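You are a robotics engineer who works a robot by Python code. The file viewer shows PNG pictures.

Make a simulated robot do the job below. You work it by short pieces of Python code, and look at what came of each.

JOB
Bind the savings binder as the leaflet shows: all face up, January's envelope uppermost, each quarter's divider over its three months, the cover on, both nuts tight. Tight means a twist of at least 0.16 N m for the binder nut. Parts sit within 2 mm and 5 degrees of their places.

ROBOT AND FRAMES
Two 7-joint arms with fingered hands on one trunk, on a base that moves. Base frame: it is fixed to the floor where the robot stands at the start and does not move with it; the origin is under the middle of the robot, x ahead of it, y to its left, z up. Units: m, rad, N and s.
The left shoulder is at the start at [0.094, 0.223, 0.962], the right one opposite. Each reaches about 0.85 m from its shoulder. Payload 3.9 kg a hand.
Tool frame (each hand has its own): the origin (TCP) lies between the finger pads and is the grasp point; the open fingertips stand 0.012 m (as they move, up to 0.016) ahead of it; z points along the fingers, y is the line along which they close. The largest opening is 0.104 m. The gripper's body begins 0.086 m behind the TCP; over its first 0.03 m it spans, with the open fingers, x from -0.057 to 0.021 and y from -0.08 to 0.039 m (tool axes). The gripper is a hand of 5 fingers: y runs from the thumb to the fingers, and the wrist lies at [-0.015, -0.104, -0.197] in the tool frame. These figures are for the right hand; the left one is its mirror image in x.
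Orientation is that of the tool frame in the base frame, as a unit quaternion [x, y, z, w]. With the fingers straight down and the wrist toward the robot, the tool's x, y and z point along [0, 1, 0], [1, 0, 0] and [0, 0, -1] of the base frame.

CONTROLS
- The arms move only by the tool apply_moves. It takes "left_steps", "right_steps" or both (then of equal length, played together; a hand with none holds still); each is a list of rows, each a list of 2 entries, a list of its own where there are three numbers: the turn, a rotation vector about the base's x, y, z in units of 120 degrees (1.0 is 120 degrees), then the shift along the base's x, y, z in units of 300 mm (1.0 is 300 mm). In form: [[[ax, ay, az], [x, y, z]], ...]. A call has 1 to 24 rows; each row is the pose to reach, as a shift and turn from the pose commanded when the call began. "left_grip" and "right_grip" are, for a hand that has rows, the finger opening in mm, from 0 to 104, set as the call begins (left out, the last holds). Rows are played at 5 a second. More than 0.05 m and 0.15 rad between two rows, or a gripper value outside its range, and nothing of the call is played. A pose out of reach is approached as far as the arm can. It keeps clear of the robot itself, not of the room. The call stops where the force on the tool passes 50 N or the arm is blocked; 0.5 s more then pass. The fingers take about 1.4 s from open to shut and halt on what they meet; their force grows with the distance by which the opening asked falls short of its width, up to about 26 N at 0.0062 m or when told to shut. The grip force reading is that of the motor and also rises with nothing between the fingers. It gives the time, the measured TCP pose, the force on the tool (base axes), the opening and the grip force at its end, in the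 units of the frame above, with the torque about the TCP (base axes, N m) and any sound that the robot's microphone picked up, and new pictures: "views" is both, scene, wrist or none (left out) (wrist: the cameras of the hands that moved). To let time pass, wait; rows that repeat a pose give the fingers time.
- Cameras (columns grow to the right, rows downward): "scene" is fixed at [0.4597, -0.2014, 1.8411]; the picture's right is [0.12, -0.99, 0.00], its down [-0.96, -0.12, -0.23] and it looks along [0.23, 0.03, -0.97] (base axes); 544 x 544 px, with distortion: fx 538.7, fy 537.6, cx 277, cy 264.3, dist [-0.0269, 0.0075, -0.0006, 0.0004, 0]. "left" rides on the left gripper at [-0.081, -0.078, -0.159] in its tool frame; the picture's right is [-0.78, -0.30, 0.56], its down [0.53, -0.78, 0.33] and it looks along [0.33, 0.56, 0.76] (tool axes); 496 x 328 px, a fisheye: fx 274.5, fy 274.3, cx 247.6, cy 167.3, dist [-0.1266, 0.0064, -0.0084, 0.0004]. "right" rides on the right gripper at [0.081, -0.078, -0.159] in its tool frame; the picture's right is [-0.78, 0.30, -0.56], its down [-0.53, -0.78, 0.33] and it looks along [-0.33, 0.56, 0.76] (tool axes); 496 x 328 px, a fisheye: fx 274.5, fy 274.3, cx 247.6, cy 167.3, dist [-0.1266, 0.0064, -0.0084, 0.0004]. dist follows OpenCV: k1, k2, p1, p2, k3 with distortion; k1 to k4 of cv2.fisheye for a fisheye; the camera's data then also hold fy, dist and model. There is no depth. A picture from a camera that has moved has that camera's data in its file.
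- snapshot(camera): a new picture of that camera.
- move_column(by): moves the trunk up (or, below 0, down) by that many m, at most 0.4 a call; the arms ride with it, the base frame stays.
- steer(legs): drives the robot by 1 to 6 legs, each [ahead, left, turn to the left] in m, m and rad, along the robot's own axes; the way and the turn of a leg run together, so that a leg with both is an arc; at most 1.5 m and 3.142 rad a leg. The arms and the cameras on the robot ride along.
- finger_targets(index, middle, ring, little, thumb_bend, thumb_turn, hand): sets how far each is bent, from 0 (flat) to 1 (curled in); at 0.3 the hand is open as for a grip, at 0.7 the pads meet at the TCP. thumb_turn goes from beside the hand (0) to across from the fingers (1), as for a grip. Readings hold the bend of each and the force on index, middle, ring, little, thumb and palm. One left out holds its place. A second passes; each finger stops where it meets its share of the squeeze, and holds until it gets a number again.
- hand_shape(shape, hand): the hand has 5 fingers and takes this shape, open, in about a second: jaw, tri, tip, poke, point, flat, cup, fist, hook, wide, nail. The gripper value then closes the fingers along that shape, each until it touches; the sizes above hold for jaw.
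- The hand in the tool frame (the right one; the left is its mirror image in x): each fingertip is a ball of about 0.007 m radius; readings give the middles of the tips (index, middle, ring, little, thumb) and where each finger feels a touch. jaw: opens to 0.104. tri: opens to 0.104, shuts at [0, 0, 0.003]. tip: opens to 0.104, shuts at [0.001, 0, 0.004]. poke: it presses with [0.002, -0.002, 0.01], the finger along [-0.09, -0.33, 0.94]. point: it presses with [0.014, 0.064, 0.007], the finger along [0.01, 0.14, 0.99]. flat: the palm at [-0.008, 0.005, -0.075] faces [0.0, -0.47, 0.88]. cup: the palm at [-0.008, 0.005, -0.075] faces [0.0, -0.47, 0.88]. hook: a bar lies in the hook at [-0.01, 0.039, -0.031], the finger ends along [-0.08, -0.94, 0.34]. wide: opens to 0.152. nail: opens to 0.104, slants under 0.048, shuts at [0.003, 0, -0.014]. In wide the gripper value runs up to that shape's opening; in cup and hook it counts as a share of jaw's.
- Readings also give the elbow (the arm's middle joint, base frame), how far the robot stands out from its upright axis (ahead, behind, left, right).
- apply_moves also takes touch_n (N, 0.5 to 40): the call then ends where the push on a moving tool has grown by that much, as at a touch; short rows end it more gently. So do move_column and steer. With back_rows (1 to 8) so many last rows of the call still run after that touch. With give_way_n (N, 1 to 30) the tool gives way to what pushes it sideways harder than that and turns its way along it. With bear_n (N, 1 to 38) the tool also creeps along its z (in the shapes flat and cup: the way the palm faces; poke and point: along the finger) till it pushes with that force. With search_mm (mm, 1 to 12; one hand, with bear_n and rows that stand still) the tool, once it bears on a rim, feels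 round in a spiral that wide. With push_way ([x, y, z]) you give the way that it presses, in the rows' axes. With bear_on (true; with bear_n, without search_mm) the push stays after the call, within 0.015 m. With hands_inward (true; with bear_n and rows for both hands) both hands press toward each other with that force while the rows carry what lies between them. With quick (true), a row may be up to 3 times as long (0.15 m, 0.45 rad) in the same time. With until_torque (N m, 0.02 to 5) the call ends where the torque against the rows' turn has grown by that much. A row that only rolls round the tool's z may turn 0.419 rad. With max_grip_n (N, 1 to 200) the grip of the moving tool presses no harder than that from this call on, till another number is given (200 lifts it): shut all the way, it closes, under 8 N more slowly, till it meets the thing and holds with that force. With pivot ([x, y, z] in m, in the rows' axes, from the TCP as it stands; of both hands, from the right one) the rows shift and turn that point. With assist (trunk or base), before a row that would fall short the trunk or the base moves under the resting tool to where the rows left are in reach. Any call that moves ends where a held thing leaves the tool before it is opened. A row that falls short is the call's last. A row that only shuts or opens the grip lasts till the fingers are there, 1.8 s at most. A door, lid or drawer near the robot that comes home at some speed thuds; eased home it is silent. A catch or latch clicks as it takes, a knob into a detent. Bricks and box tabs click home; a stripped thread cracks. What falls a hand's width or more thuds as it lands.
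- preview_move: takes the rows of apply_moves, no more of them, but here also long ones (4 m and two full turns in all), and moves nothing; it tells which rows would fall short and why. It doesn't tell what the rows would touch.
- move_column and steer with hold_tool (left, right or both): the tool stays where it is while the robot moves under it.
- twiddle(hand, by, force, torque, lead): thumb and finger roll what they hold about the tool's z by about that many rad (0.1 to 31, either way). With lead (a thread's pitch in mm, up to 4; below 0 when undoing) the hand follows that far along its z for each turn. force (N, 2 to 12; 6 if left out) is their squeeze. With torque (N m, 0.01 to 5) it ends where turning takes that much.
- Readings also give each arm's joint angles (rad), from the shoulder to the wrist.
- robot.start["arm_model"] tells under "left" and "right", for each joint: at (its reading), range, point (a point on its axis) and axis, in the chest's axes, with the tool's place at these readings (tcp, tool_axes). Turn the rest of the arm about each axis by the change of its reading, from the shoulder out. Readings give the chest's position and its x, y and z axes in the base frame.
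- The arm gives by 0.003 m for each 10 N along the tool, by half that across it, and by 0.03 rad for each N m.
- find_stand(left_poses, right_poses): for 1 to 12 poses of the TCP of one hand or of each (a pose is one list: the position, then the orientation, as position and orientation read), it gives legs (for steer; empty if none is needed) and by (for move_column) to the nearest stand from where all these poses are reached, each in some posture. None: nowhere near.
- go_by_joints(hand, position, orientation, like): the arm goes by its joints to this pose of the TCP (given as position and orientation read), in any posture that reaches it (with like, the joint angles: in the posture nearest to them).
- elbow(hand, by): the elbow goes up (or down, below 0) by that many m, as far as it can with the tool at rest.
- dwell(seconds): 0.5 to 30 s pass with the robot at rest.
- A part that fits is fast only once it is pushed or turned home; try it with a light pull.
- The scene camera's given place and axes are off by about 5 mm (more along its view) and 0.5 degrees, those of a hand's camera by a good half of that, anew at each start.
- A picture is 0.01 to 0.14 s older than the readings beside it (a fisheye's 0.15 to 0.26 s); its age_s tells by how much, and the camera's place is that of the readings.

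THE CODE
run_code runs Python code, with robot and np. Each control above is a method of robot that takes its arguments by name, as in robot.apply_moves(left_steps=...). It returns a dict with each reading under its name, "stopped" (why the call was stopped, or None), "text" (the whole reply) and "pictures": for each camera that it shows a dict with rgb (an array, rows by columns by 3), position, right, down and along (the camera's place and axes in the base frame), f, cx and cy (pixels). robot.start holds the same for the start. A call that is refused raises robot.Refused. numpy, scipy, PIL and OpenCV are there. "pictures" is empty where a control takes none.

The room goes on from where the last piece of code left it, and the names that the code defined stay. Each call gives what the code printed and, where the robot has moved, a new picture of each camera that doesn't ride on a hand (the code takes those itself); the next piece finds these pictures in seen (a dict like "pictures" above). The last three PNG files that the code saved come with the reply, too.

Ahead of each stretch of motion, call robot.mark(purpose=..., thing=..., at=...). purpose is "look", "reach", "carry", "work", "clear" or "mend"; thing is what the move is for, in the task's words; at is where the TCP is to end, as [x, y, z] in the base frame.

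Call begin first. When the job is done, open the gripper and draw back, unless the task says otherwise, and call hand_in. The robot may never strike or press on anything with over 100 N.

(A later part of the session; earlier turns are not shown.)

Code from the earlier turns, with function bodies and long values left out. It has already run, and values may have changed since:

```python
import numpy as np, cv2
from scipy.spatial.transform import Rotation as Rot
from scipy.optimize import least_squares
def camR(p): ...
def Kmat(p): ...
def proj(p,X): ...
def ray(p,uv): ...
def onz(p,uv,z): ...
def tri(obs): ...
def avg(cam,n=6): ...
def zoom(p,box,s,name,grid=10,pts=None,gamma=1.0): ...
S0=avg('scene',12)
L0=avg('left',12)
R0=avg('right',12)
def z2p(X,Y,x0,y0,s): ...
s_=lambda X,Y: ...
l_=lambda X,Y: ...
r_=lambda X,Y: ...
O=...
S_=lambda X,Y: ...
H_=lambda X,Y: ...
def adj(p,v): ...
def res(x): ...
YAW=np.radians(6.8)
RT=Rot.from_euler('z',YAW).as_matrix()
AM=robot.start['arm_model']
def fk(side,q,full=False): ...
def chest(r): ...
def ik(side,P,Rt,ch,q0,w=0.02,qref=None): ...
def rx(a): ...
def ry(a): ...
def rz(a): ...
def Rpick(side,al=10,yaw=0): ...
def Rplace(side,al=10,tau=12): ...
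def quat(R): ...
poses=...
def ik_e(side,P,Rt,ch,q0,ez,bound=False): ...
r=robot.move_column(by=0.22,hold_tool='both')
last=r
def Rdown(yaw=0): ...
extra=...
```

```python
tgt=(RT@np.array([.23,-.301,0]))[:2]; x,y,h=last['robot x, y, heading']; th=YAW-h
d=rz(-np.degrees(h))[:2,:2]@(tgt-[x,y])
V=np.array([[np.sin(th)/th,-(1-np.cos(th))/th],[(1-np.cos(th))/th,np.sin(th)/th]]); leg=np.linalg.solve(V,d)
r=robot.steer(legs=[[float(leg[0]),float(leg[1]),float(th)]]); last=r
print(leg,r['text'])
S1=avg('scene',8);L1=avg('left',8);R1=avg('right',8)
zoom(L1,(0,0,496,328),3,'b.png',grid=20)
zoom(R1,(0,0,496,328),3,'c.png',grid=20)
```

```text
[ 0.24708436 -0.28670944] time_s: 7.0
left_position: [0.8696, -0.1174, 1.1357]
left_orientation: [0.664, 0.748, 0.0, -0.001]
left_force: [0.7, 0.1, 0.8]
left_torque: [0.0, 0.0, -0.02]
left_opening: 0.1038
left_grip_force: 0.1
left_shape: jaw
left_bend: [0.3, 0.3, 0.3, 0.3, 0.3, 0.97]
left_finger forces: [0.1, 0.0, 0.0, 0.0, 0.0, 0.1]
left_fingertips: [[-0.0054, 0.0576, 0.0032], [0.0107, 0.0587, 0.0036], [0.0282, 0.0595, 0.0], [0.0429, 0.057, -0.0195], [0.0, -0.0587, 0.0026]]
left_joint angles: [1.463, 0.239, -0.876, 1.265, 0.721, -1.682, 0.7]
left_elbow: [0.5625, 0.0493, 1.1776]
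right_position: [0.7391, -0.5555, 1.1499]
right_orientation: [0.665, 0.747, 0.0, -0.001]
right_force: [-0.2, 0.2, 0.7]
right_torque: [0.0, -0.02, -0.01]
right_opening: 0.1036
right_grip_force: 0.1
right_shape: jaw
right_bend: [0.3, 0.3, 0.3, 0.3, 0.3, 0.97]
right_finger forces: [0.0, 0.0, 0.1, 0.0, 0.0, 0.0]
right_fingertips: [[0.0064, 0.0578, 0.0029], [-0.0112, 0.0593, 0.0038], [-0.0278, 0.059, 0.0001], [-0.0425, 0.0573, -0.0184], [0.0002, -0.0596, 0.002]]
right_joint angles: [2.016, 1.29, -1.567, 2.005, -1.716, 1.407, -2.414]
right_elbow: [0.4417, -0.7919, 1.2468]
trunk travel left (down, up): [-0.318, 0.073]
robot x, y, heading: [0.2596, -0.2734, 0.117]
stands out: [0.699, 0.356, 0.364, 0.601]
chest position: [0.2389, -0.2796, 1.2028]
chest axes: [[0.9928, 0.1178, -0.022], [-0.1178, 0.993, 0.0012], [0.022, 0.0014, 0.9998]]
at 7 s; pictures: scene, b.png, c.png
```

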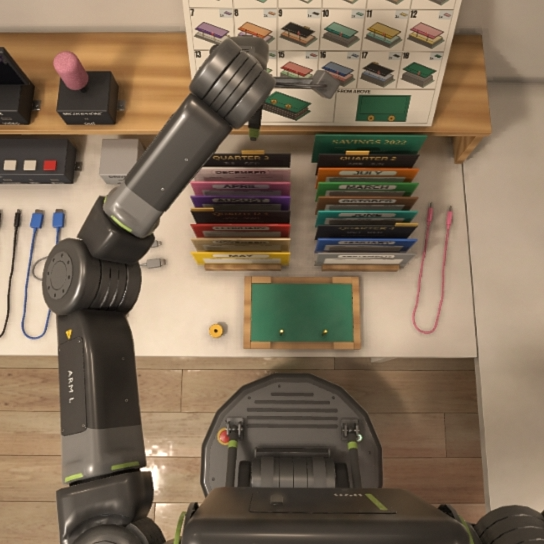

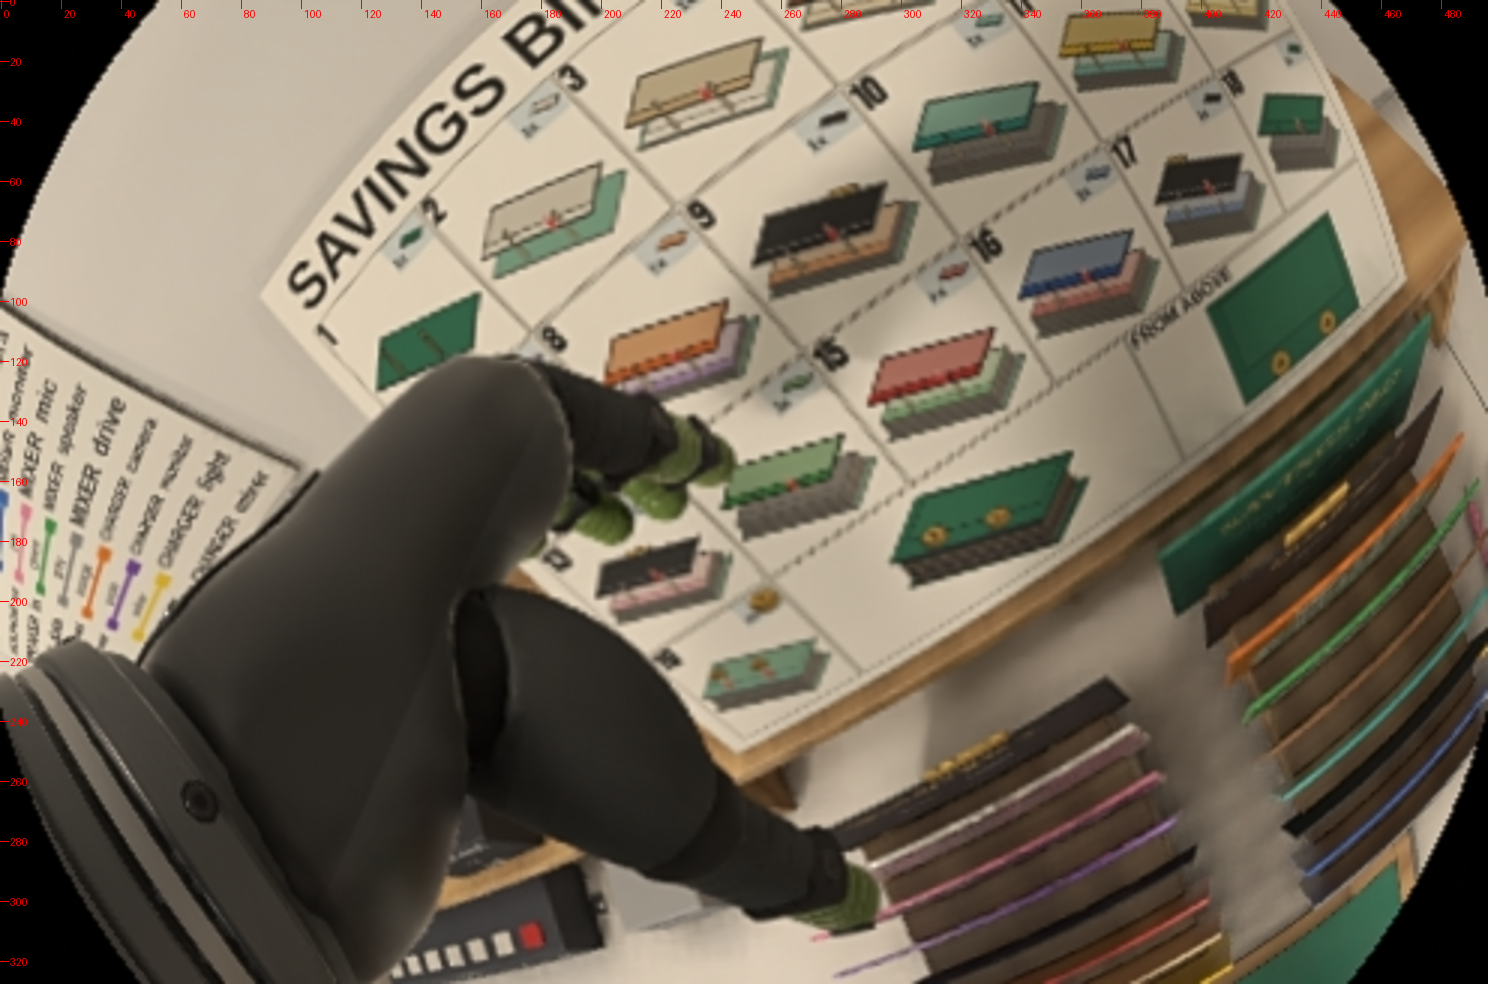

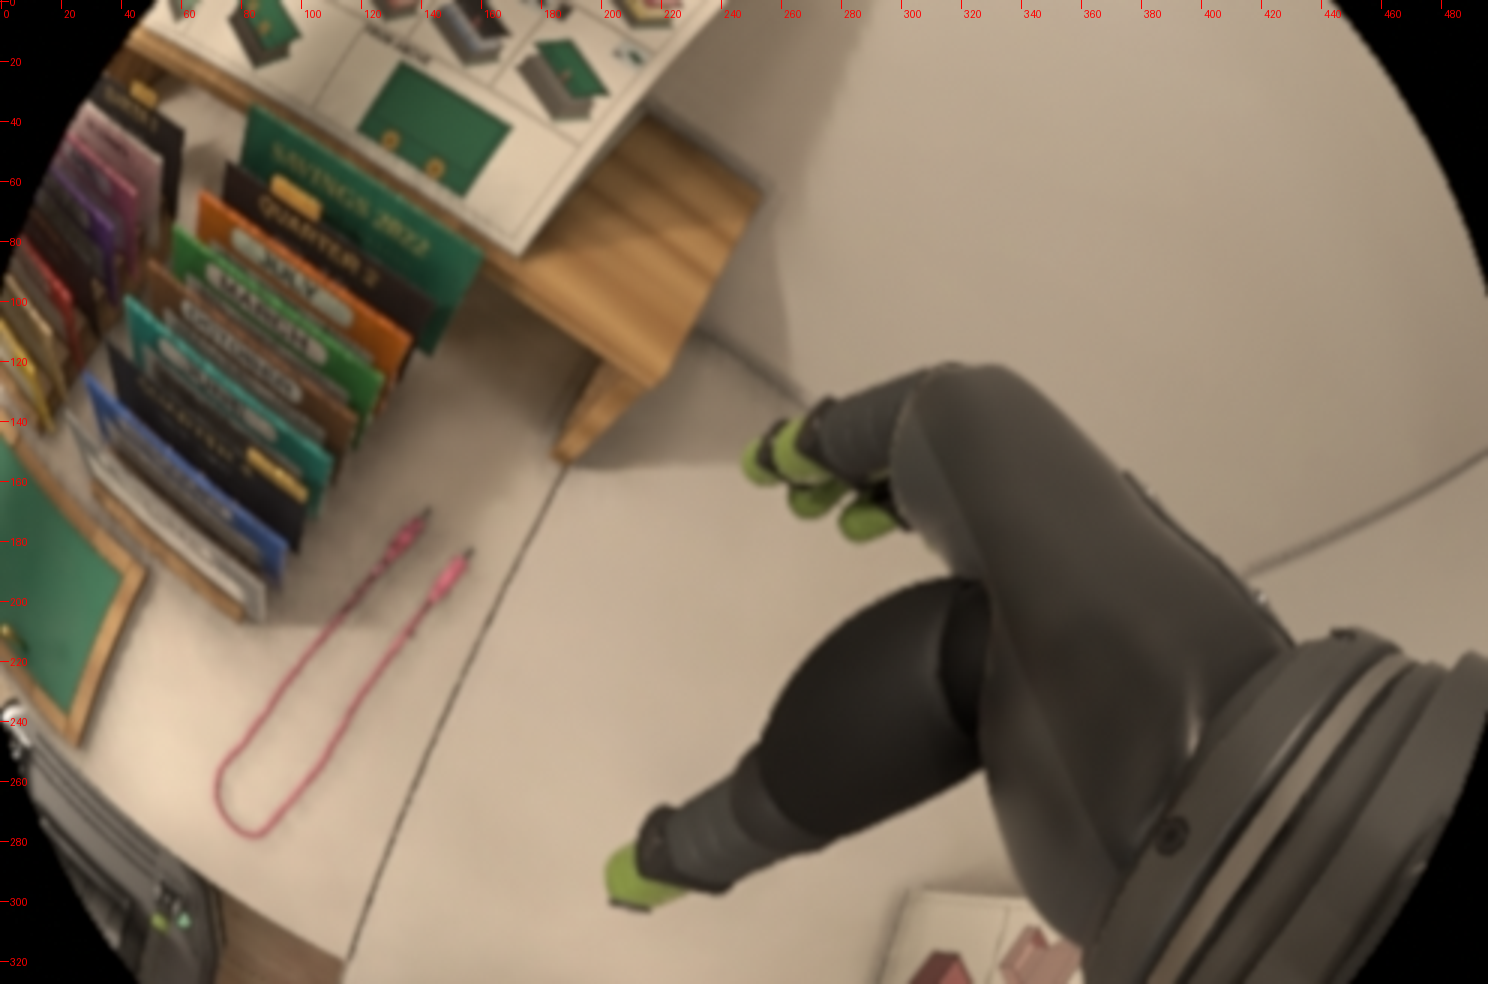

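```python
zoom(L1,(260,90,496,328),6,'a.png')
zoom(R1,(0,15,230,255),6,'b.png')
print(onz(R1,[(302,296),(340,299),(293,327)],0.82)@RT, R1['position']@RT)
print(onz(R0,[(351,315),(347,327)],0.82)@RT, onz(S0,[(519,519),(543,519),(515,543)],0.83)@RT)
zoom(R1,(270,260,400,328),8,'c.png')
```

```text
[[ 0.71384565 -1.0404053   0.82      ]
 [ 0.74212022 -1.20650358  0.82      ]
 [ 0.62379871 -1.04293308  0.82      ]] [ 0.58976074 -0.55815636  1.3123    ]
[[ 0.35468328 -1.03774875  0.82      ]
 [ 0.31044912 -1.02917035  0.82      ]] [[ 0.21785823 -0.6787491   0.83      ]
 [ 0.21768962 -0.72107684  0.83      ]
 [ 0.17896953 -0.66823356  0.83      ]]
at 7 s; pictures: a.png, b.png, c.png
```

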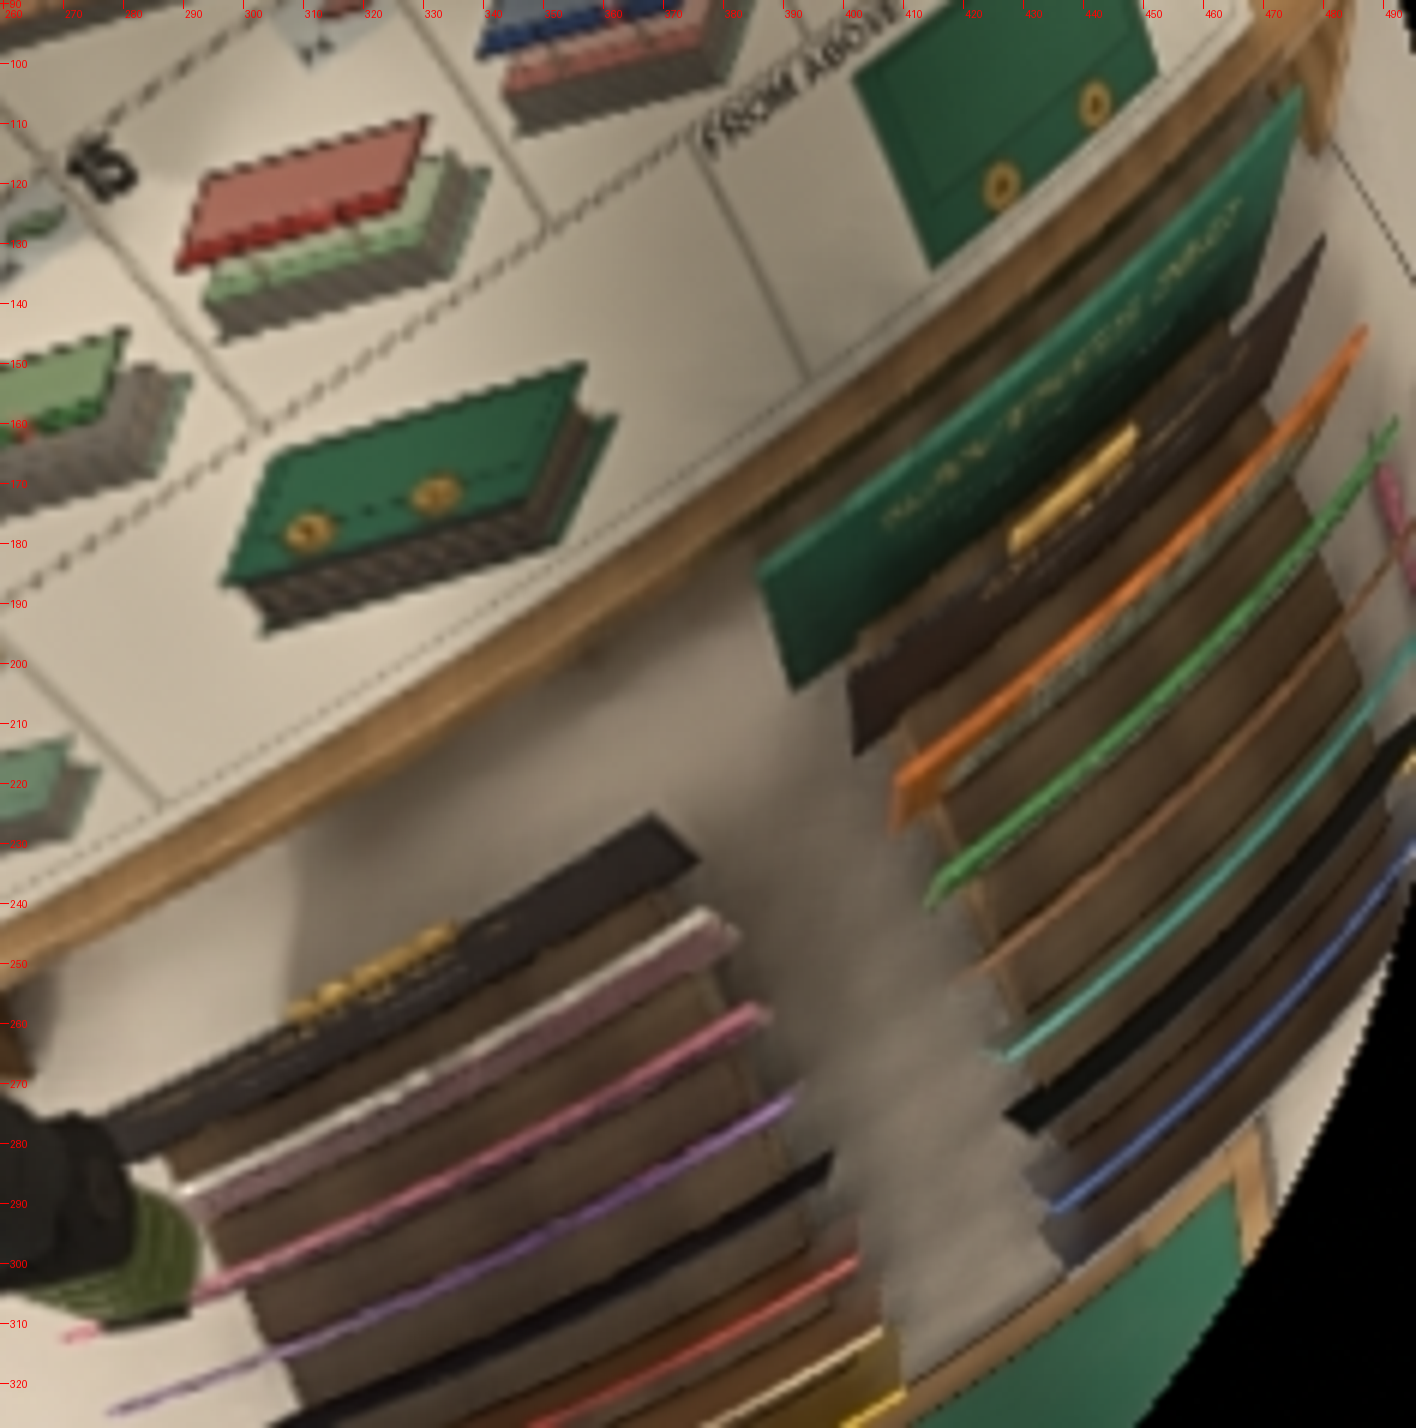

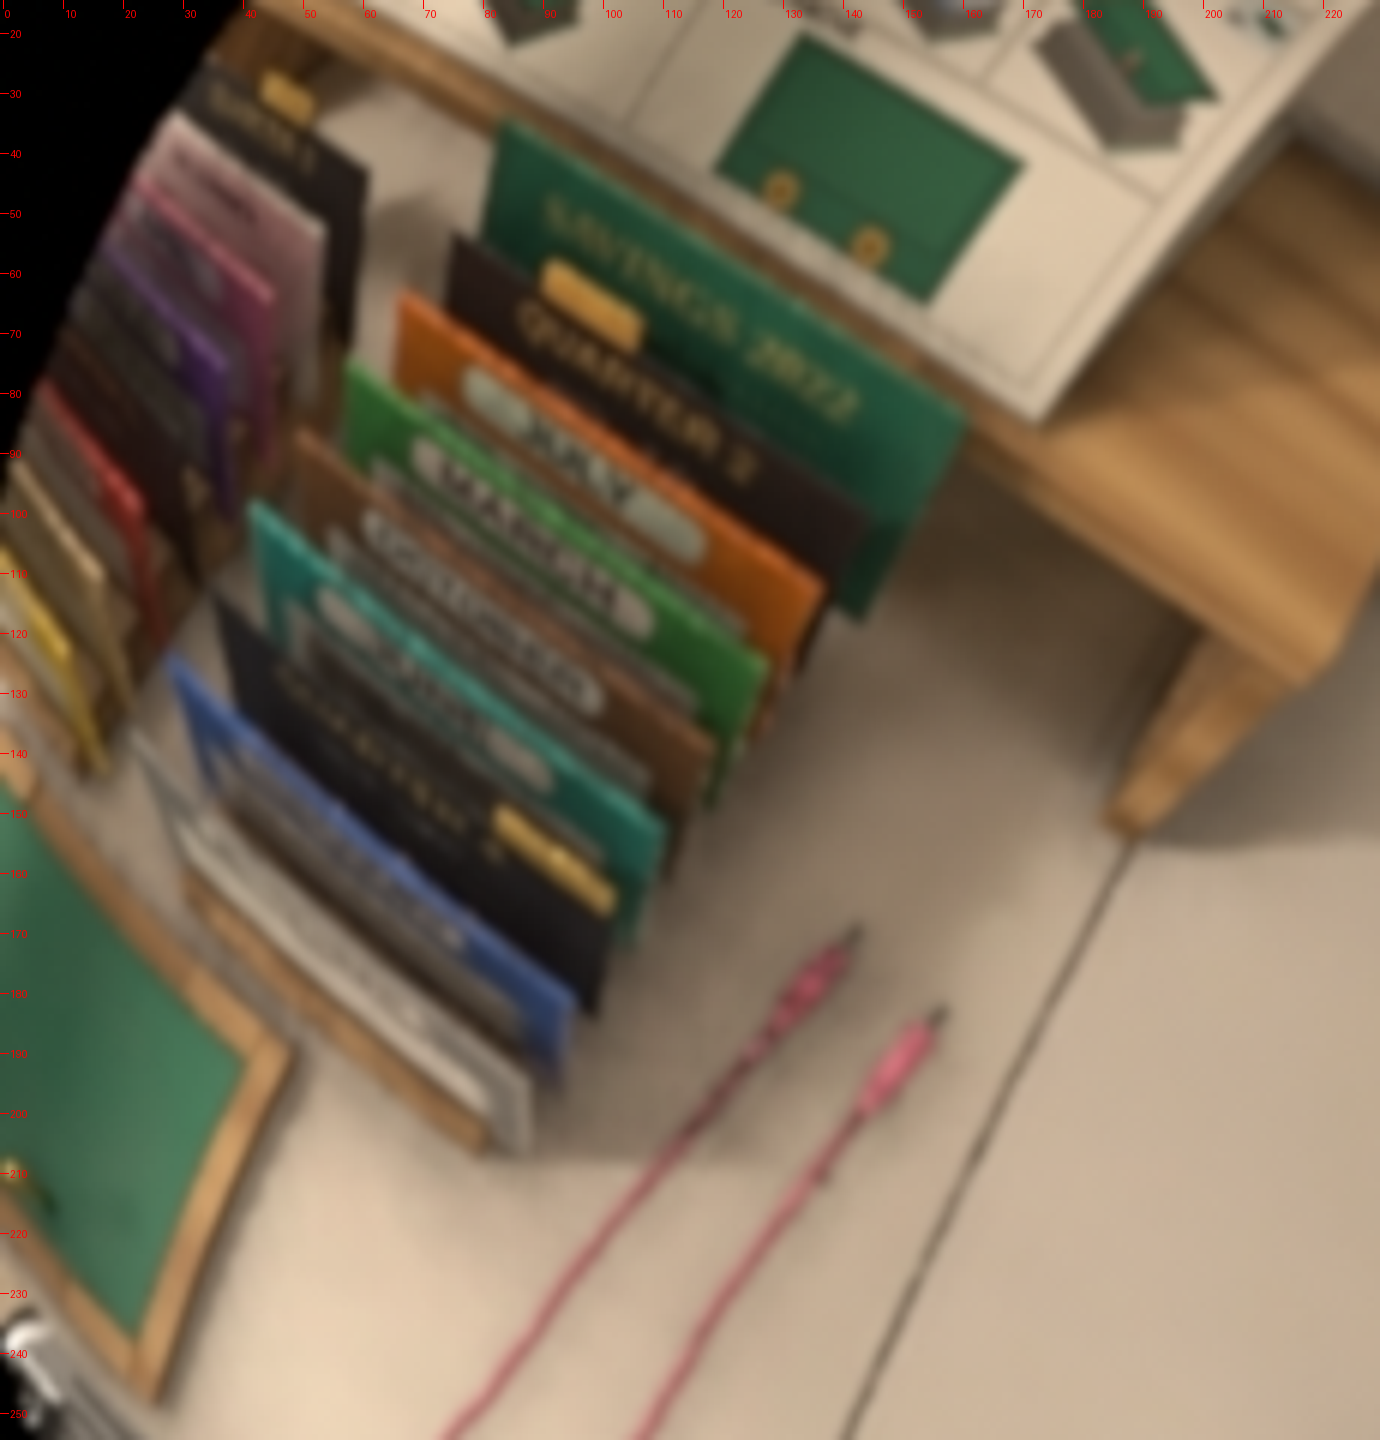

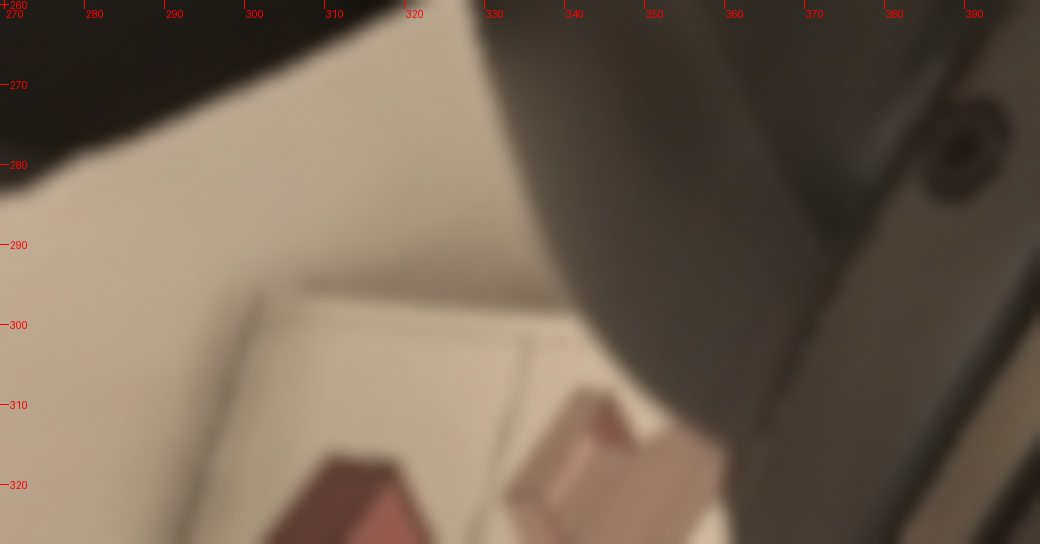

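```python
l1=lambda X,Y:z2p(X,Y,260,90,6); r1=lambda X,Y:z2p(X,Y,0,15,6)
RACK={'left':['may','nov','feb','q1','aug','apr','dec','q3'],'right':['sep','jan','q4','jun','oct','mar','jul','q2','cov']}
WHERE={n:(s,i) for s in RACK for i,n in enumerate(RACK[s])}
for p,c in((S0,'scene'),(S1,'scene'),(L0,'left'),(L1,'left'),(R0,'right'),(R1,'right')): p['cam']=c
OBS=[(k,p,uv) for k in O for p,uv in O[k] if not k.startswith('drive')]
for k,v in dict(q3_tr=(652,815),dec_tr=(708,912),apr_tr=(760,1008),aug_tr=(795,1099),feb_tr=(857,1262),nov_tr=(881,1331),may_tr=(906,1391),apr_tl=(64,1338),aug_tl=(107,1413),cov_tl=(757,568),q2_tl=(847,680),jul_tl=(893,778),mar_tl=(930,888),jun_tl=(1003,1060),q4_tl=(1033,1134),jan_tl=(1053,1212),cov_tr=(1301,88),q2_tr=(1325,233),jul_tr=(1365,326),mar_tr=(1396,418),cov_bl=(793,692),q2_bl=(853,757),q3_br=(700,858),green_fr=(1231,1184)).items(): OBS.append((k,L1,l1(*v)))
OBS.append(('leaf_bl',L1,H_(738,752)));OBS.append(('leaf_br',L1,H_(1406,275)));OBS.append(('leaf_br',S0,S_(1122,328)));OBS.append(('leaf_br',R1,r1(1037,422)))
for k,v in dict(q3_tr=(371,168),dec_tr=(326,231),apr_tr=(274,296),aug_tr=(228,362),feb_tr=(143,502),nov_tr=(103,577),may_tr=(70,650),cov_tl=(500,117),q2_tl=(455,231),jul_tl=(401,292),mar_tl=(347,359),oct_tl=(299,426),jun_tl=(251,497),jan_tl=(170,652),cov_tr=(970,414),jul_tr=(826,585),mar_tr=(770,660),oct_tr=(715,741),jun_tr=(666,826),jan_tr=(577,998),sep_tr=(531,1081),cov_br=(861,627),sep_br=(530,1152),green_fr=(250,1063),green_nr=(134,1340),postR_top=(8,1168),postR_bot=(55,1213),supR_bot=(1120,832),shelf_fr_top=(1332,655)).items(): OBS.append((k,R1,r1(*v)))
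OBS.append(('pinkloop',R1,H_(253,836)))
for k,v in dict(apr_tl=(53,311),apr_tr=(552,312),aug_tl=(53,381),aug_tr=(552,382),feb_tl=(53,521),feb_tr=(551,522),nov_tl=(54,593),nov_tr=(553,594),mar_tl=(692,312),mar_tr=(1195,316),oct_tl=(690,383),oct_tr=(1193,386),jun_tl=(691,454),jun_tr=(1192,457),q2_tl=(696,171),q2_tr=(1198,174),cov_bl=(657,212)).items(): OBS.append((k,S0,s_(*v)))
for k,v in dict(apr_tl=(197,564),apr_tr=(543,263),aug_tl=(251,624),aug_tr=(595,316),feb_tl=(350,753),feb_tr=(693,424),nov_tl=(400,818),nov_tr=(740,481),mar_tl=(604,201),mar_tr=(771,58),oct_tr=(811,97),jun_tl=(707,296),jun_tr=(849,136),q3_bl=(192,597)).items(): OBS.append((k,L0,l_(*v)))
G0=dict(yaw=6.8,X0=.669,dX=.0237,Z0=.91,dZ=.0075,YL=-.188,YR=-.414,W=.177,H=.09,CW=.192,CH=.11,cZ=.987,cX=.861,tX=.5756,tY=-.301,tZ=.826,pX=.534,pS=.079,pZ=.877)
def mpoint(k,g):
    n,c=k.rsplit('_',1) if '_' in k else (k,'')
    if n in WHERE:
        s,i=WHERE[n]; W,H=(g['CW'],g['CH']) if n=='cov' else (g['W'],g['H'])
        X=g['cX'] if n=='cov' else g['X0']+i*g['dX']; Z=g['cZ'] if n=='cov' else g['Z0']+i*g['dZ']
        v=[X,g['YL' if s=='left' else 'YR']+(W/2 if c[1]=='l' else -W/2),Z-(H if c[0]=='b' else 0)]
    elif n=='green': v=[g['tX']+(g['CH']/2 if c[0]=='f' else -g['CH']/2),g['tY']+(g['CW']/2 if c[1]=='l' else -g['CW']/2),g['tZ']]
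    elif n.startswith('post'): v=[g['pX'],g['tY']+(g['pS']/2 if n[-1]=='L' else -g['pS']/2),g['pZ'] if c=='top' else g['tZ']]
    else: return None
    return rz(g['yaw'])@np.array(v)
def cadj(p,CAL):
    v=CAL[p['cam']]; q=dict(p); C=camR(p).T
    q['position']=p['position']+C@v[:3]; C2=C@Rot.from_rotvec(v[3:]).as_matrix()
    q['right'],q['down'],q['along']=C2.T; return q
def BA(OBS,G,CAL,sig=0.5):
    free=sorted({k for k,_,_ in OBS if mpoint(k,G) is None}); gk=list(G)
    F0=[tri([(cadj(p,CAL),uv) for kk,p,uv in OBS if kk==k])[0] for k in free]
    ims=[]
    for _,p,_ in OBS:
        if not any(p is q for q in ims): ims.append(p)
    grp=[[(k,uv) for k,p,uv in OBS if p is q] for q in ims]
    def un(x): return dict(scene=x[:6],left=x[6:12],right=x[12:18]),dict(zip(gk,x[18:18+len(gk)])),dict(zip(free,x[18+len(gk):].reshape(-1,3)))
    def f(x):
        C,g,F=un(x); r=[]; cache={}
        for q,gr in zip(ims,grp):
            for k,_ in gr:
                if k not in cache: cache[k]=F[k] if k in F else mpoint(k,g)
            r.append(((proj(cadj(q,C),[cache[k] for k,_ in gr])-np.array([uv for _,uv in gr]))/sig).ravel())
        r+=[x[0:3]/[.004,.004,.008],x[3:6]/.007,x[6:9]/.0025,x[9:12]/.005,x[12:15]/.0025,x[15:18]/.005]
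        return np.concatenate(r)
    s=least_squares(f,np.r_[CAL['scene'],CAL['left'],CAL['right'],[G[k] for k in gk],np.ravel(F0)],loss='soft_l1',x_scale='jac')
    sd=np.sqrt(np.diag(np.linalg.pinv(s.jac.T@s.jac))); C,g,F=un(s.x)
    i=0
    for q,gr in zip(ims,grp):
        e=s.fun[i:i+2*len(gr)].reshape(-1,2)*sig;i+=2*len(gr); print(q['cam'],'rms',np.sqrt((e**2).mean()).round(2),[(k,np.round(v,1).tolist()) for (k,_),v in zip(gr,e) if np.abs(v).max()>1.3])
    print({k:np.round(v,4).tolist() for k,v in C.items()}); print({k:(round(g[k],4),round(sd[18+i],4)) for i,k in enumerate(gk)})
    return C,g,F
CAL={k:np.zeros(6) for k in('scene','left','right')}
CAL,G,F=BA(OBS,G0,CAL)
for k in F: print(k,np.round(F[k]@rz(G['yaw']),4))
```

```text
scene rms 0.52 [('pinkloop', [4.5, -0.4])]
left rms 0.48 [('jan_tr', [-0.4, -1.4]), ('mar_tl', [1.6, 0.4])]
right rms 0.45 []
left rms 0.55 [('apr_tr', [-1.6, -0.2]), ('mar_tl', [1.5, -1.6])]
right rms 0.46 [('postR_bot', [-0.9, -1.4])]
{'scene': [-0.0, 0.0045, -0.0002, 0.0017, 0.0024, -0.0063], 'left': [-0.0005, -0.0028, 0.0072, 0.0029, 0.0007, -0.0011], 'right': [0.0003, 0.001, -0.0028, 0.0091, 0.0021, 0.0029]}
{'yaw': (np.float64(7.2117), np.float64(0.0861)), 'X0': (np.float64(0.6745), np.float64(0.0026)), 'dX': (np.float64(0.0237), np.float64(0.0001)), 'Z0': (np.float64(0.9064), np.float64(0.0029)), 'dZ': (np.float64(0.0081), np.float64(0.0002)), 'YL': (np.float64(-0.1941), np.float64(0.0026)), 'YR': (np.float64(-0.4216), np.float64(0.0026)), 'W': (np.float64(0.1782), np.float64(0.0003)), 'H': (np.float64(0.0931), np.float64(0.0011)), 'CW': (np.float64(0.1939), np.float64(0.0006)), 'CH': (np.float64(0.1117), np.float64(0.0007)), 'cZ': (np.float64(0.9879), np.float64(0.003)), 'cX': (np.float64(0.8643), np.float64(0.0025)), 'tX': (np.float64(0.5803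), np.float64(0.0028)), 'tY': (np.float64(-0.3075), np.float64(0.0026)), 'tZ': (np.float64(0.8174), np.float64(0.003)), 'pX': (np.float64(0.5373), np.float64(0.0028)), 'pS': (np.float64(0.0794), np.float64(0.0007)), 'pZ': (np.float64(0.8711), np.float64(0.0033))}
leaf_bl [ 0.8914 -0.1169  0.9715]
leaf_br [ 0.8932 -0.5333  0.97  ]
nutA [ 0.5437 -0.1442  0.8196]
nutB [0.5748 0.0428 0.8213]
pinkloop [ 0.5444 -0.5575  0.7996]
plug1 [ 0.7157 -0.0108  0.8127]
plug2 [ 0.6777 -0.0194  0.811 ]
red [0.8606 0.1857 0.8657]
shelf_fr_top [ 0.8894 -0.6433  0.9628]
supL_bot [ 0.8952 -0.0415  0.808 ]
supR_bot [ 0.8935 -0.6358  0.812 ]
tray_fl [ 0.651  -0.1969  0.8138]
tray_fr [ 0.6499 -0.4199  0.8141]
tray_nl [ 0.5113 -0.1974  0.813 ]
at 7 s; pictures: none, as the robot has not moved
```

```python
OBS=[o for o in OBS if o[0]!='pinkloop']
YAW=np.radians(7.2); RT=rz(7.2)
Sc=cadj(S0,CAL)
print('drive bottom',onz(Sc,[S_(371,477),S_(277,477)],.812)@RT)
for z in(.85,.86,.87): print(z,(onz(Sc,[S_(359,452),S_(258,451),S_(362,362)],z)@RT).round(3).tolist())
print('mixer',onz(Sc,[S_(196,477)],.812)@RT,onz(Sc,[S_(176,456)],.86)@RT)
print(last['left_position'],last['left_orientation'])
from scipy.spatial.transform import Slerp
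def pose(side,r=None):
    r=r or last
    return RT.T@np.array(r[side+'_position']),RT.T@Rot.from_quat(r[side+'_orientation']).as_matrix()
def chestT(r=None):
    cp,cR=chest(r or last); return RT.T@cp,RT.T@cR
def spheres(side,op=.008):
    S=[];h=op/2
    for x,dz in((.006,0),(-.011,0),(-.028,-.004),(-.044,-.016)):
        S+=[(x,.007+h,.004+dz,.007),(x,.02+h*.75,-.016+dz,.009),(x,.031+h*.45,-.04+dz*.6,.01),(x,.025,-.072,.014),(x*.9,0,-.1,.019)]
    S+=[(0,-.008-h,.003,.007),(0,-.018-h*.8,-.028,.01),(0,-.032-h*.5,-.06,.014),(-.005,-.035,-.1,.02),(-.015,-.055,-.132,.04),(-.015,-.104,-.197,.06),(.085,-.086,-.17,.026),(.045,-.08,-.165,.012)]
    S=np.array(S)
    if side=='left': S[:,0]*=-1
    return S
TZ=.812
def boxes(excl=()):
    B={'table':((.495,-.64,.77),(1.15,.9,TZ)),'side':((-.5,-1.3,.77),(1.15,-.64,TZ)),'shelf':((.889,-.645,.943),(1.1,.9,.964)),'supR':((.892,-.645,TZ),(1.1,-.625,.95)),'supL':((.892,-.052,TZ),(1.1,-.03,.95)),
    'drive':((.818,.015,TZ),(.89,.105,.865)),'mixer':((.818,.135,TZ),(.9,.45,.875)),'tray':((.511,-.42,TZ),(.651,-.196,.823)),'nutA':((.53,-.158,TZ),(.557,-.131,.824)),'nutB':((.561,.029,TZ),(.588,.056,.824)),'leaf':((.89,-.54,.96),(1.1,-.11,.985)),'leaf2':((.91,-.54,.96),(1.1,-.11,1.01)),'leaf3':((.93,-.54,.96),(1.1,-.11,1.05)),'leaf4':((.96,-.54,.96),(1.1,-.11,1.3))}
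    for n in WHERE:
        if n in excl or n in GONE: continue
        a=RT.T@mpoint(n+'_tl',G);b=RT.T@mpoint(n+'_br',G); B[n]=(np.minimum(a,b)-[.001,0,0],np.maximum(a,b)+[.001,0,.007 if n[0]=='q' else 0])
    return B
GONE=[]
def clear(side,P,R,op=.008,excl=(),n=3,B=None):
    S=spheres(side,op); C=S[:,:3]@R.T+P; out=[]
    for k,(a,b) in (B or boxes(excl)).items():
        if k in excl: continue
        d=np.linalg.norm(np.maximum(0,np.maximum(np.array(a)-C,C-np.array(b))),axis=1)-S[:,3]; out.append((round(d.min()*1000,1),k,int(d.argmin())))
    return sorted(out)[:n]
def spline(wps,vmax=.04,wmax=.12,ease=True,nmin=2):
    # smooth path through waypoints [(P,R),...]; returns poses for the rows
    from scipy.interpolate import PchipInterpolator
    Ps=np.array([w[0] for w in wps]); R0=wps[0][1]; rv=np.array([Rot.from_matrix(w[1]@R0.T).as_rotvec() for w in wps])
    seg=np.maximum(np.linalg.norm(np.diff(Ps,axis=0),axis=1)/vmax,np.linalg.norm(np.diff(rv,axis=0),axis=1)/wmax)+1e-6
    t=np.r_[0,np.cumsum(seg)]; f=PchipInterpolator(t,np.c_[Ps,rv])
    def at(n):
        s=np.arange(1,n+1)/n
        if ease: s=0.65*s+0.35*(3*s*s-2*s**3)
        return [(v[:3],Rot.from_rotvec(v[3:]).as_matrix()@R0) for v in f(s*t[-1])]
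    n=max(nmin,int(np.ceil(t[-1])))
    while True:
        o=[wps[0]]+at(n)
        if all(np.linalg.norm(a[0]-b[0])<.048 and Rot.from_matrix(a[1]@b[1].T).magnitude()<.145 for a,b in zip(o,o[1:])): return at,n
        n+=1
def rows_of(ps,start):
    return [[(RT@Rot.from_matrix(R@start[1].T).as_rotvec()/np.radians(120)).tolist(),(RT@(P-start[0])/.3).tolist()] for P,R in ps]
def brief(r,sides=('left','right')):
    print('t',r['time_s'],'stopped:',r['stopped'],[ (k,r[k]) for k in r if 'sound' in k or 'heard' in k])
    for s in sides:
        P,R=pose(s,r); print(' ',s,'P',P.round(4),'F',(RT.T@r[s+'_force']).round(1),'M',(RT.T@r[s+'_torque']).round(2),'open',r[s+'_opening'],'grip',r[s+'_grip_force'],'ff',r[s+'_finger forces'],'q',np.round(r[s+'_joint angles'],2),'elb',(RT.T@r[s+'_elbow']).round(3))
def plan(vmax=.04,wmax=.12,nmin=2,**paths):
    sp={s:spline([pose(s)]+w,vmax,wmax,nmin=nmin) for s,w in paths.items()}; n=max(v[1] for v in sp.values())
    return {s:v[0](n) for s,v in sp.items()}
def check(pl,op=.008,excl=()):
    B=boxes(excl)
    for s,ps in pl.items():
        c=[clear(s,P,R,op,excl,1,B)[0]+(i,) for i,(P,R) in enumerate(ps)]; print(s,len(ps),'rows; min clearance',min(c),'end',clear(s,*ps[-1],op,excl,3,B))
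def preview(pl):
    r=robot.preview_move(**{s+'_steps':rows_of(ps,pose(s)) for s,ps in pl.items()}); print(r['text'])
def run(pl,quiet=False,**kw):
    global last
    n=len(next(iter(pl.values())))
    for i in range(0,n,24):
        r=robot.apply_moves(**{s+'_steps':rows_of(ps[i:i+24],pose(s)) for s,ps in pl.items()},**kw); last=r
        if r['stopped']: break
    if not quiet: brief(r,tuple(pl))
    return r
def card_grip(n,depth=.003,below=.017):
    s,i=WHERE[n]; p=RT.T@mpoint(n+('_tl' if s=='left' else '_tr'),G); sg=1 if s=='right' else -1
    return p+np.array([0,sg*depth,-below])
gp=card_grip('dec');print(gp,clear('left',gp,Rpick('left'),n=6))
pl=plan(left=[(np.array([.83,-.07,1.04]),Rot.from_rotvec(.55*Rot.from_matrix(Rpick('left')@pose('left')[1].T).as_rotvec()).as_matrix()@pose('left')[1]),(gp+[0,.04,.007],Rpick('left'))])
check(pl,.02);preview(pl)
q0=np.array(last['right_joint angles']); Pw=np.array([.72,-.58,1.0])
q1,e,pts=ik_e('right',Pw,Rpick('right'),chestT(),np.array([0.5,0.8,-0.6,1.5,2.3,-0.7,0.]),1.02);print(q1,e,pts[3])
cp,cR=chestT()
for t in np.linspace(0,1,9):
    p,R,pts,_=fk('right',q0+(q1-q0)*t,True); print((cR@p+cp).round(3),(cR@pts[3]+cp).round(3),clear('right',cR@p+cp,cR@R,.1,n=1))
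```

```text
drive bottom [[0.84498944 0.01527233 0.812     ]
 [0.84477977 0.08936078 0.812     ]]
0.85 [[0.85, 0.016, 0.85], [0.85, 0.093, 0.85], [0.925, 0.018, 0.85]]
0.86 [[0.846, 0.013, 0.86], [0.846, 0.089, 0.86], [0.92, 0.016, 0.86]]
0.87 [[0.841, 0.01, 0.87], [0.842, 0.086, 0.87], [0.915, 0.013, 0.87]]
mixer [[0.84462269 0.15337135 0.812     ]] [[0.84199106 0.15094388 0.86      ]]
[0.8696, -0.1174, 1.1357] [0.664, 0.748, 0.0, -0.001]
[ 0.81665852 -0.10786452  0.93780317] [(np.float64(2.7), 'q3', 1), (np.float64(3.0), 'dec', 0), (np.float64(3.6), 'apr', 20), (np.float64(25.4), 'aug', 21), (np.float64(29.5), 'shelf', 2), (np.float64(32.5), 'supL', 17)]
left 12 rows; min clearance (np.float64(22.9), 'shelf', 17, 9) end [(np.float64(25.5), 'q3', 0), (np.float64(26.8), 'shelf', 2), (np.float64(27.4), 'apr', 20)]
every row is in reach
left fingertips at the last pose, as now bent (base frame): [[0.876, 0.039, 0.951], [0.877, 0.041, 0.934], [0.877, 0.048, 0.918], [0.871, 0.069, 0.907], [0.76, 0.026, 0.945]]
[ 0.32486215  0.94262079 -0.28387067  1.50462472  2.3200554  -0.83097498  0.07172325] 2.795994406142533e-06 [ 0.3129356  -0.79165785  1.02000511]
[ 0.661 -0.644  1.151] [ 0.335 -0.839  1.248] [(np.float64(240.0), 'cov', 0)]
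[ 0.645 -0.511  1.174] [ 0.354 -0.834  1.232] [(np.float64(206.4), 'q4', 10)]
[ 0.651 -0.448  1.264] [ 0.37  -0.829  1.209] [(np.float64(244.3), 'leaf4', 2)]
[ 0.711 -0.476  1.343] [ 0.381 -0.824  1.181] [(np.float64(211.7), 'leaf4', 0)]
[ 0.8   -0.56   1.333] [ 0.384 -0.818  1.149] [(np.float64(139.1), 'leaf4', 0)]
[ 0.861 -0.63   1.223] [ 0.38  -0.812  1.114] [(np.float64(86.3), 'leaf4', 0)]
[ 0.854 -0.639  1.083] [ 0.366 -0.805  1.08 ] [(np.float64(93.2), 'leaf4', 0)]
[ 0.792 -0.603  0.998] [ 0.344 -0.799  1.048] [(np.float64(53.3), 'shelf', 15)]
[ 0.72 -0.58  1.  ] [ 0.313 -0.792  1.02 ] [(np.float64(73.0), 'mar', 10)]
at 7 s; pictures: scene
```

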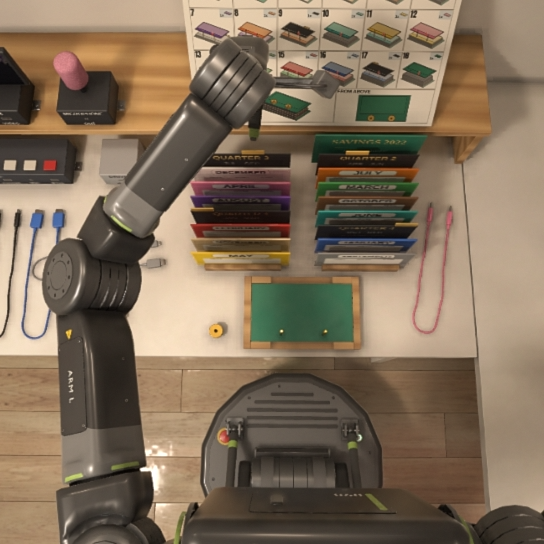

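```python
def mixR(Ra,Rb,t): return Rot.from_rotvec(t*Rot.from_matrix(Rb@Ra.T).as_rotvec()).as_matrix()@Ra
def mark(purpose,thing,P): robot.mark(purpose=purpose,thing=thing,at=[float(v) for v in RT@np.array(P)])
pl=plan(left=[(np.array([.81,-.075,1.04]),mixR(pose('left')[1],Rpick('left'),.6)),(gp+[0,.035,.006],Rpick('left'))])
check(pl,.02)
mark('reach',"December's envelope",gp)
r=run(pl,left_grip=9)
print(r['left_fingertips'],r['left_bend'])
def shot(c,n=6):
    p=avg(c,n);p['cam']=c;return p
S2=shot('scene');L2=shot('left')
zoom(S2,(60,90,320,290),5,'a.png');zoom(L2,(0,0,496,328),3,'b.png',grid=20)
```

```text
left 12 rows; min clearance (np.float64(20.6), 'q3', 0, 11) end [(np.float64(20.6), 'q3', 0), (np.float64(22.4), 'apr', 20), (np.float64(24.4), 'dec', 0)]
t 10.7 stopped: None []
  left P [ 0.8164 -0.0708  0.942 ] F [0.9 0.3 0.3] M [ 0.02 -0.01  0.  ] open 0.008 grip 0.0 ff [0.0, 0.0, 0.0, 0.0, 0.0, 0.0] q [ 0.58  0.44  0.    1.04  1.76 -1.15  0.02] elb [0.418 0.059 0.962]
[[-0.0058, 0.0128, 0.0043], [0.0114, 0.0111, 0.0035], [0.0276, 0.0127, -0.0001], [0.0429, 0.0141, -0.0124], [-0.0005, -0.0124, 0.0028]] [0.66, 0.66, 0.66, 0.66, 0.67, 1.0]
at 11 s; pictures: scene, a.png, b.png
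```

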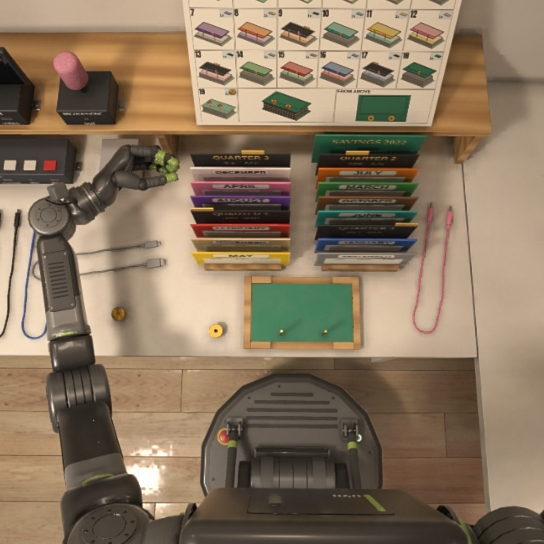

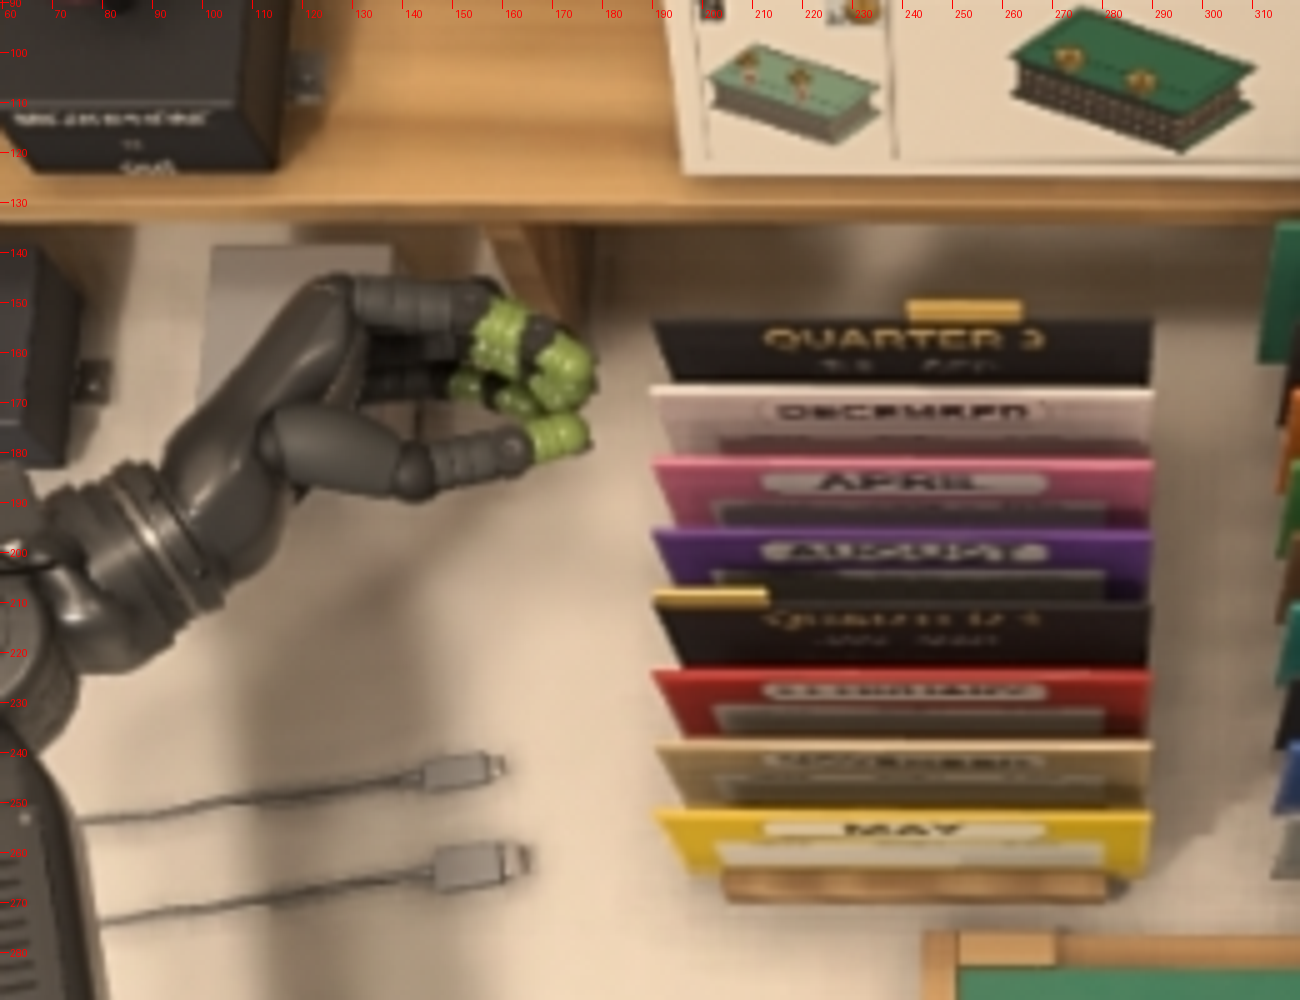

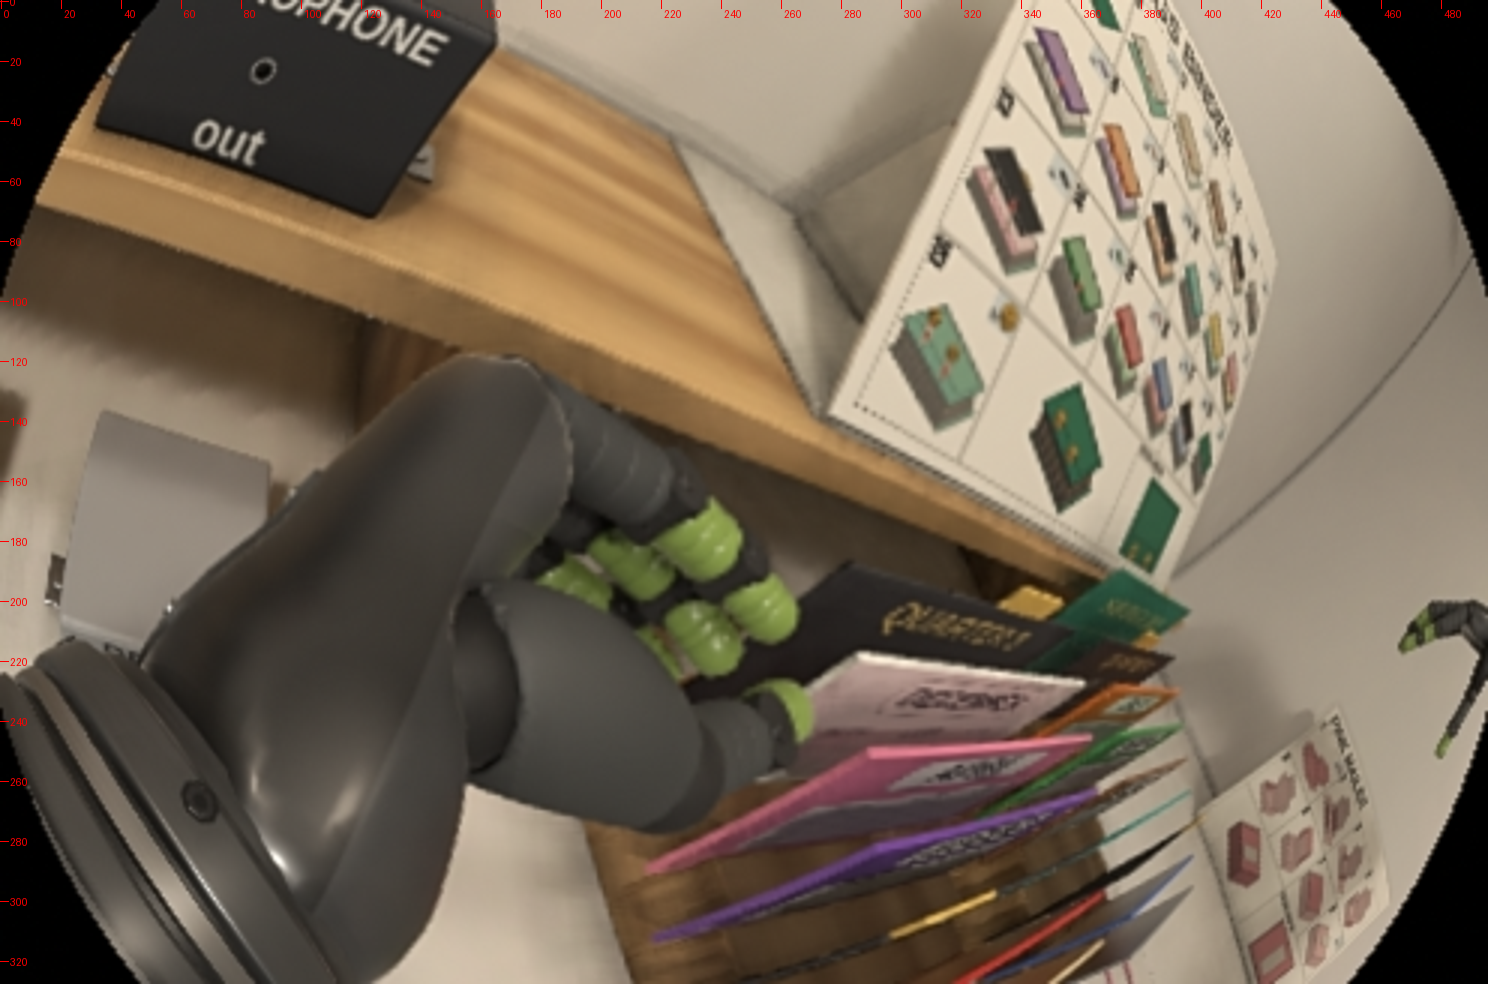

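```python
def tipsW(side,r=None):
    P,R=pose(side,r); return (np.array((r or last)[side+'_fingertips'])@R.T+P)@RT.T
allk=[n+'_'+c for n in WHERE for c in('tl','tr')]+['apr_bl','aug_bl']
pts=np.array([mpoint(k,G) for k in allk])
zoom(L2,(200,170,410,328),7,'a.png',pts=proj(cadj(L2,CAL),np.r_[pts,tipsW('left')]))
zoom(S2,(130,135,215,200),14,'b.png',pts=proj(cadj(S2,CAL),np.r_[pts,tipsW('left')]))
zoom(L2,(456,190,496,262),12,'c.png',pts=proj(cadj(L2,CAL),tipsW('right')))
rL2=last
```

```text
at 11 s; pictures: a.png, b.png, c.png
```

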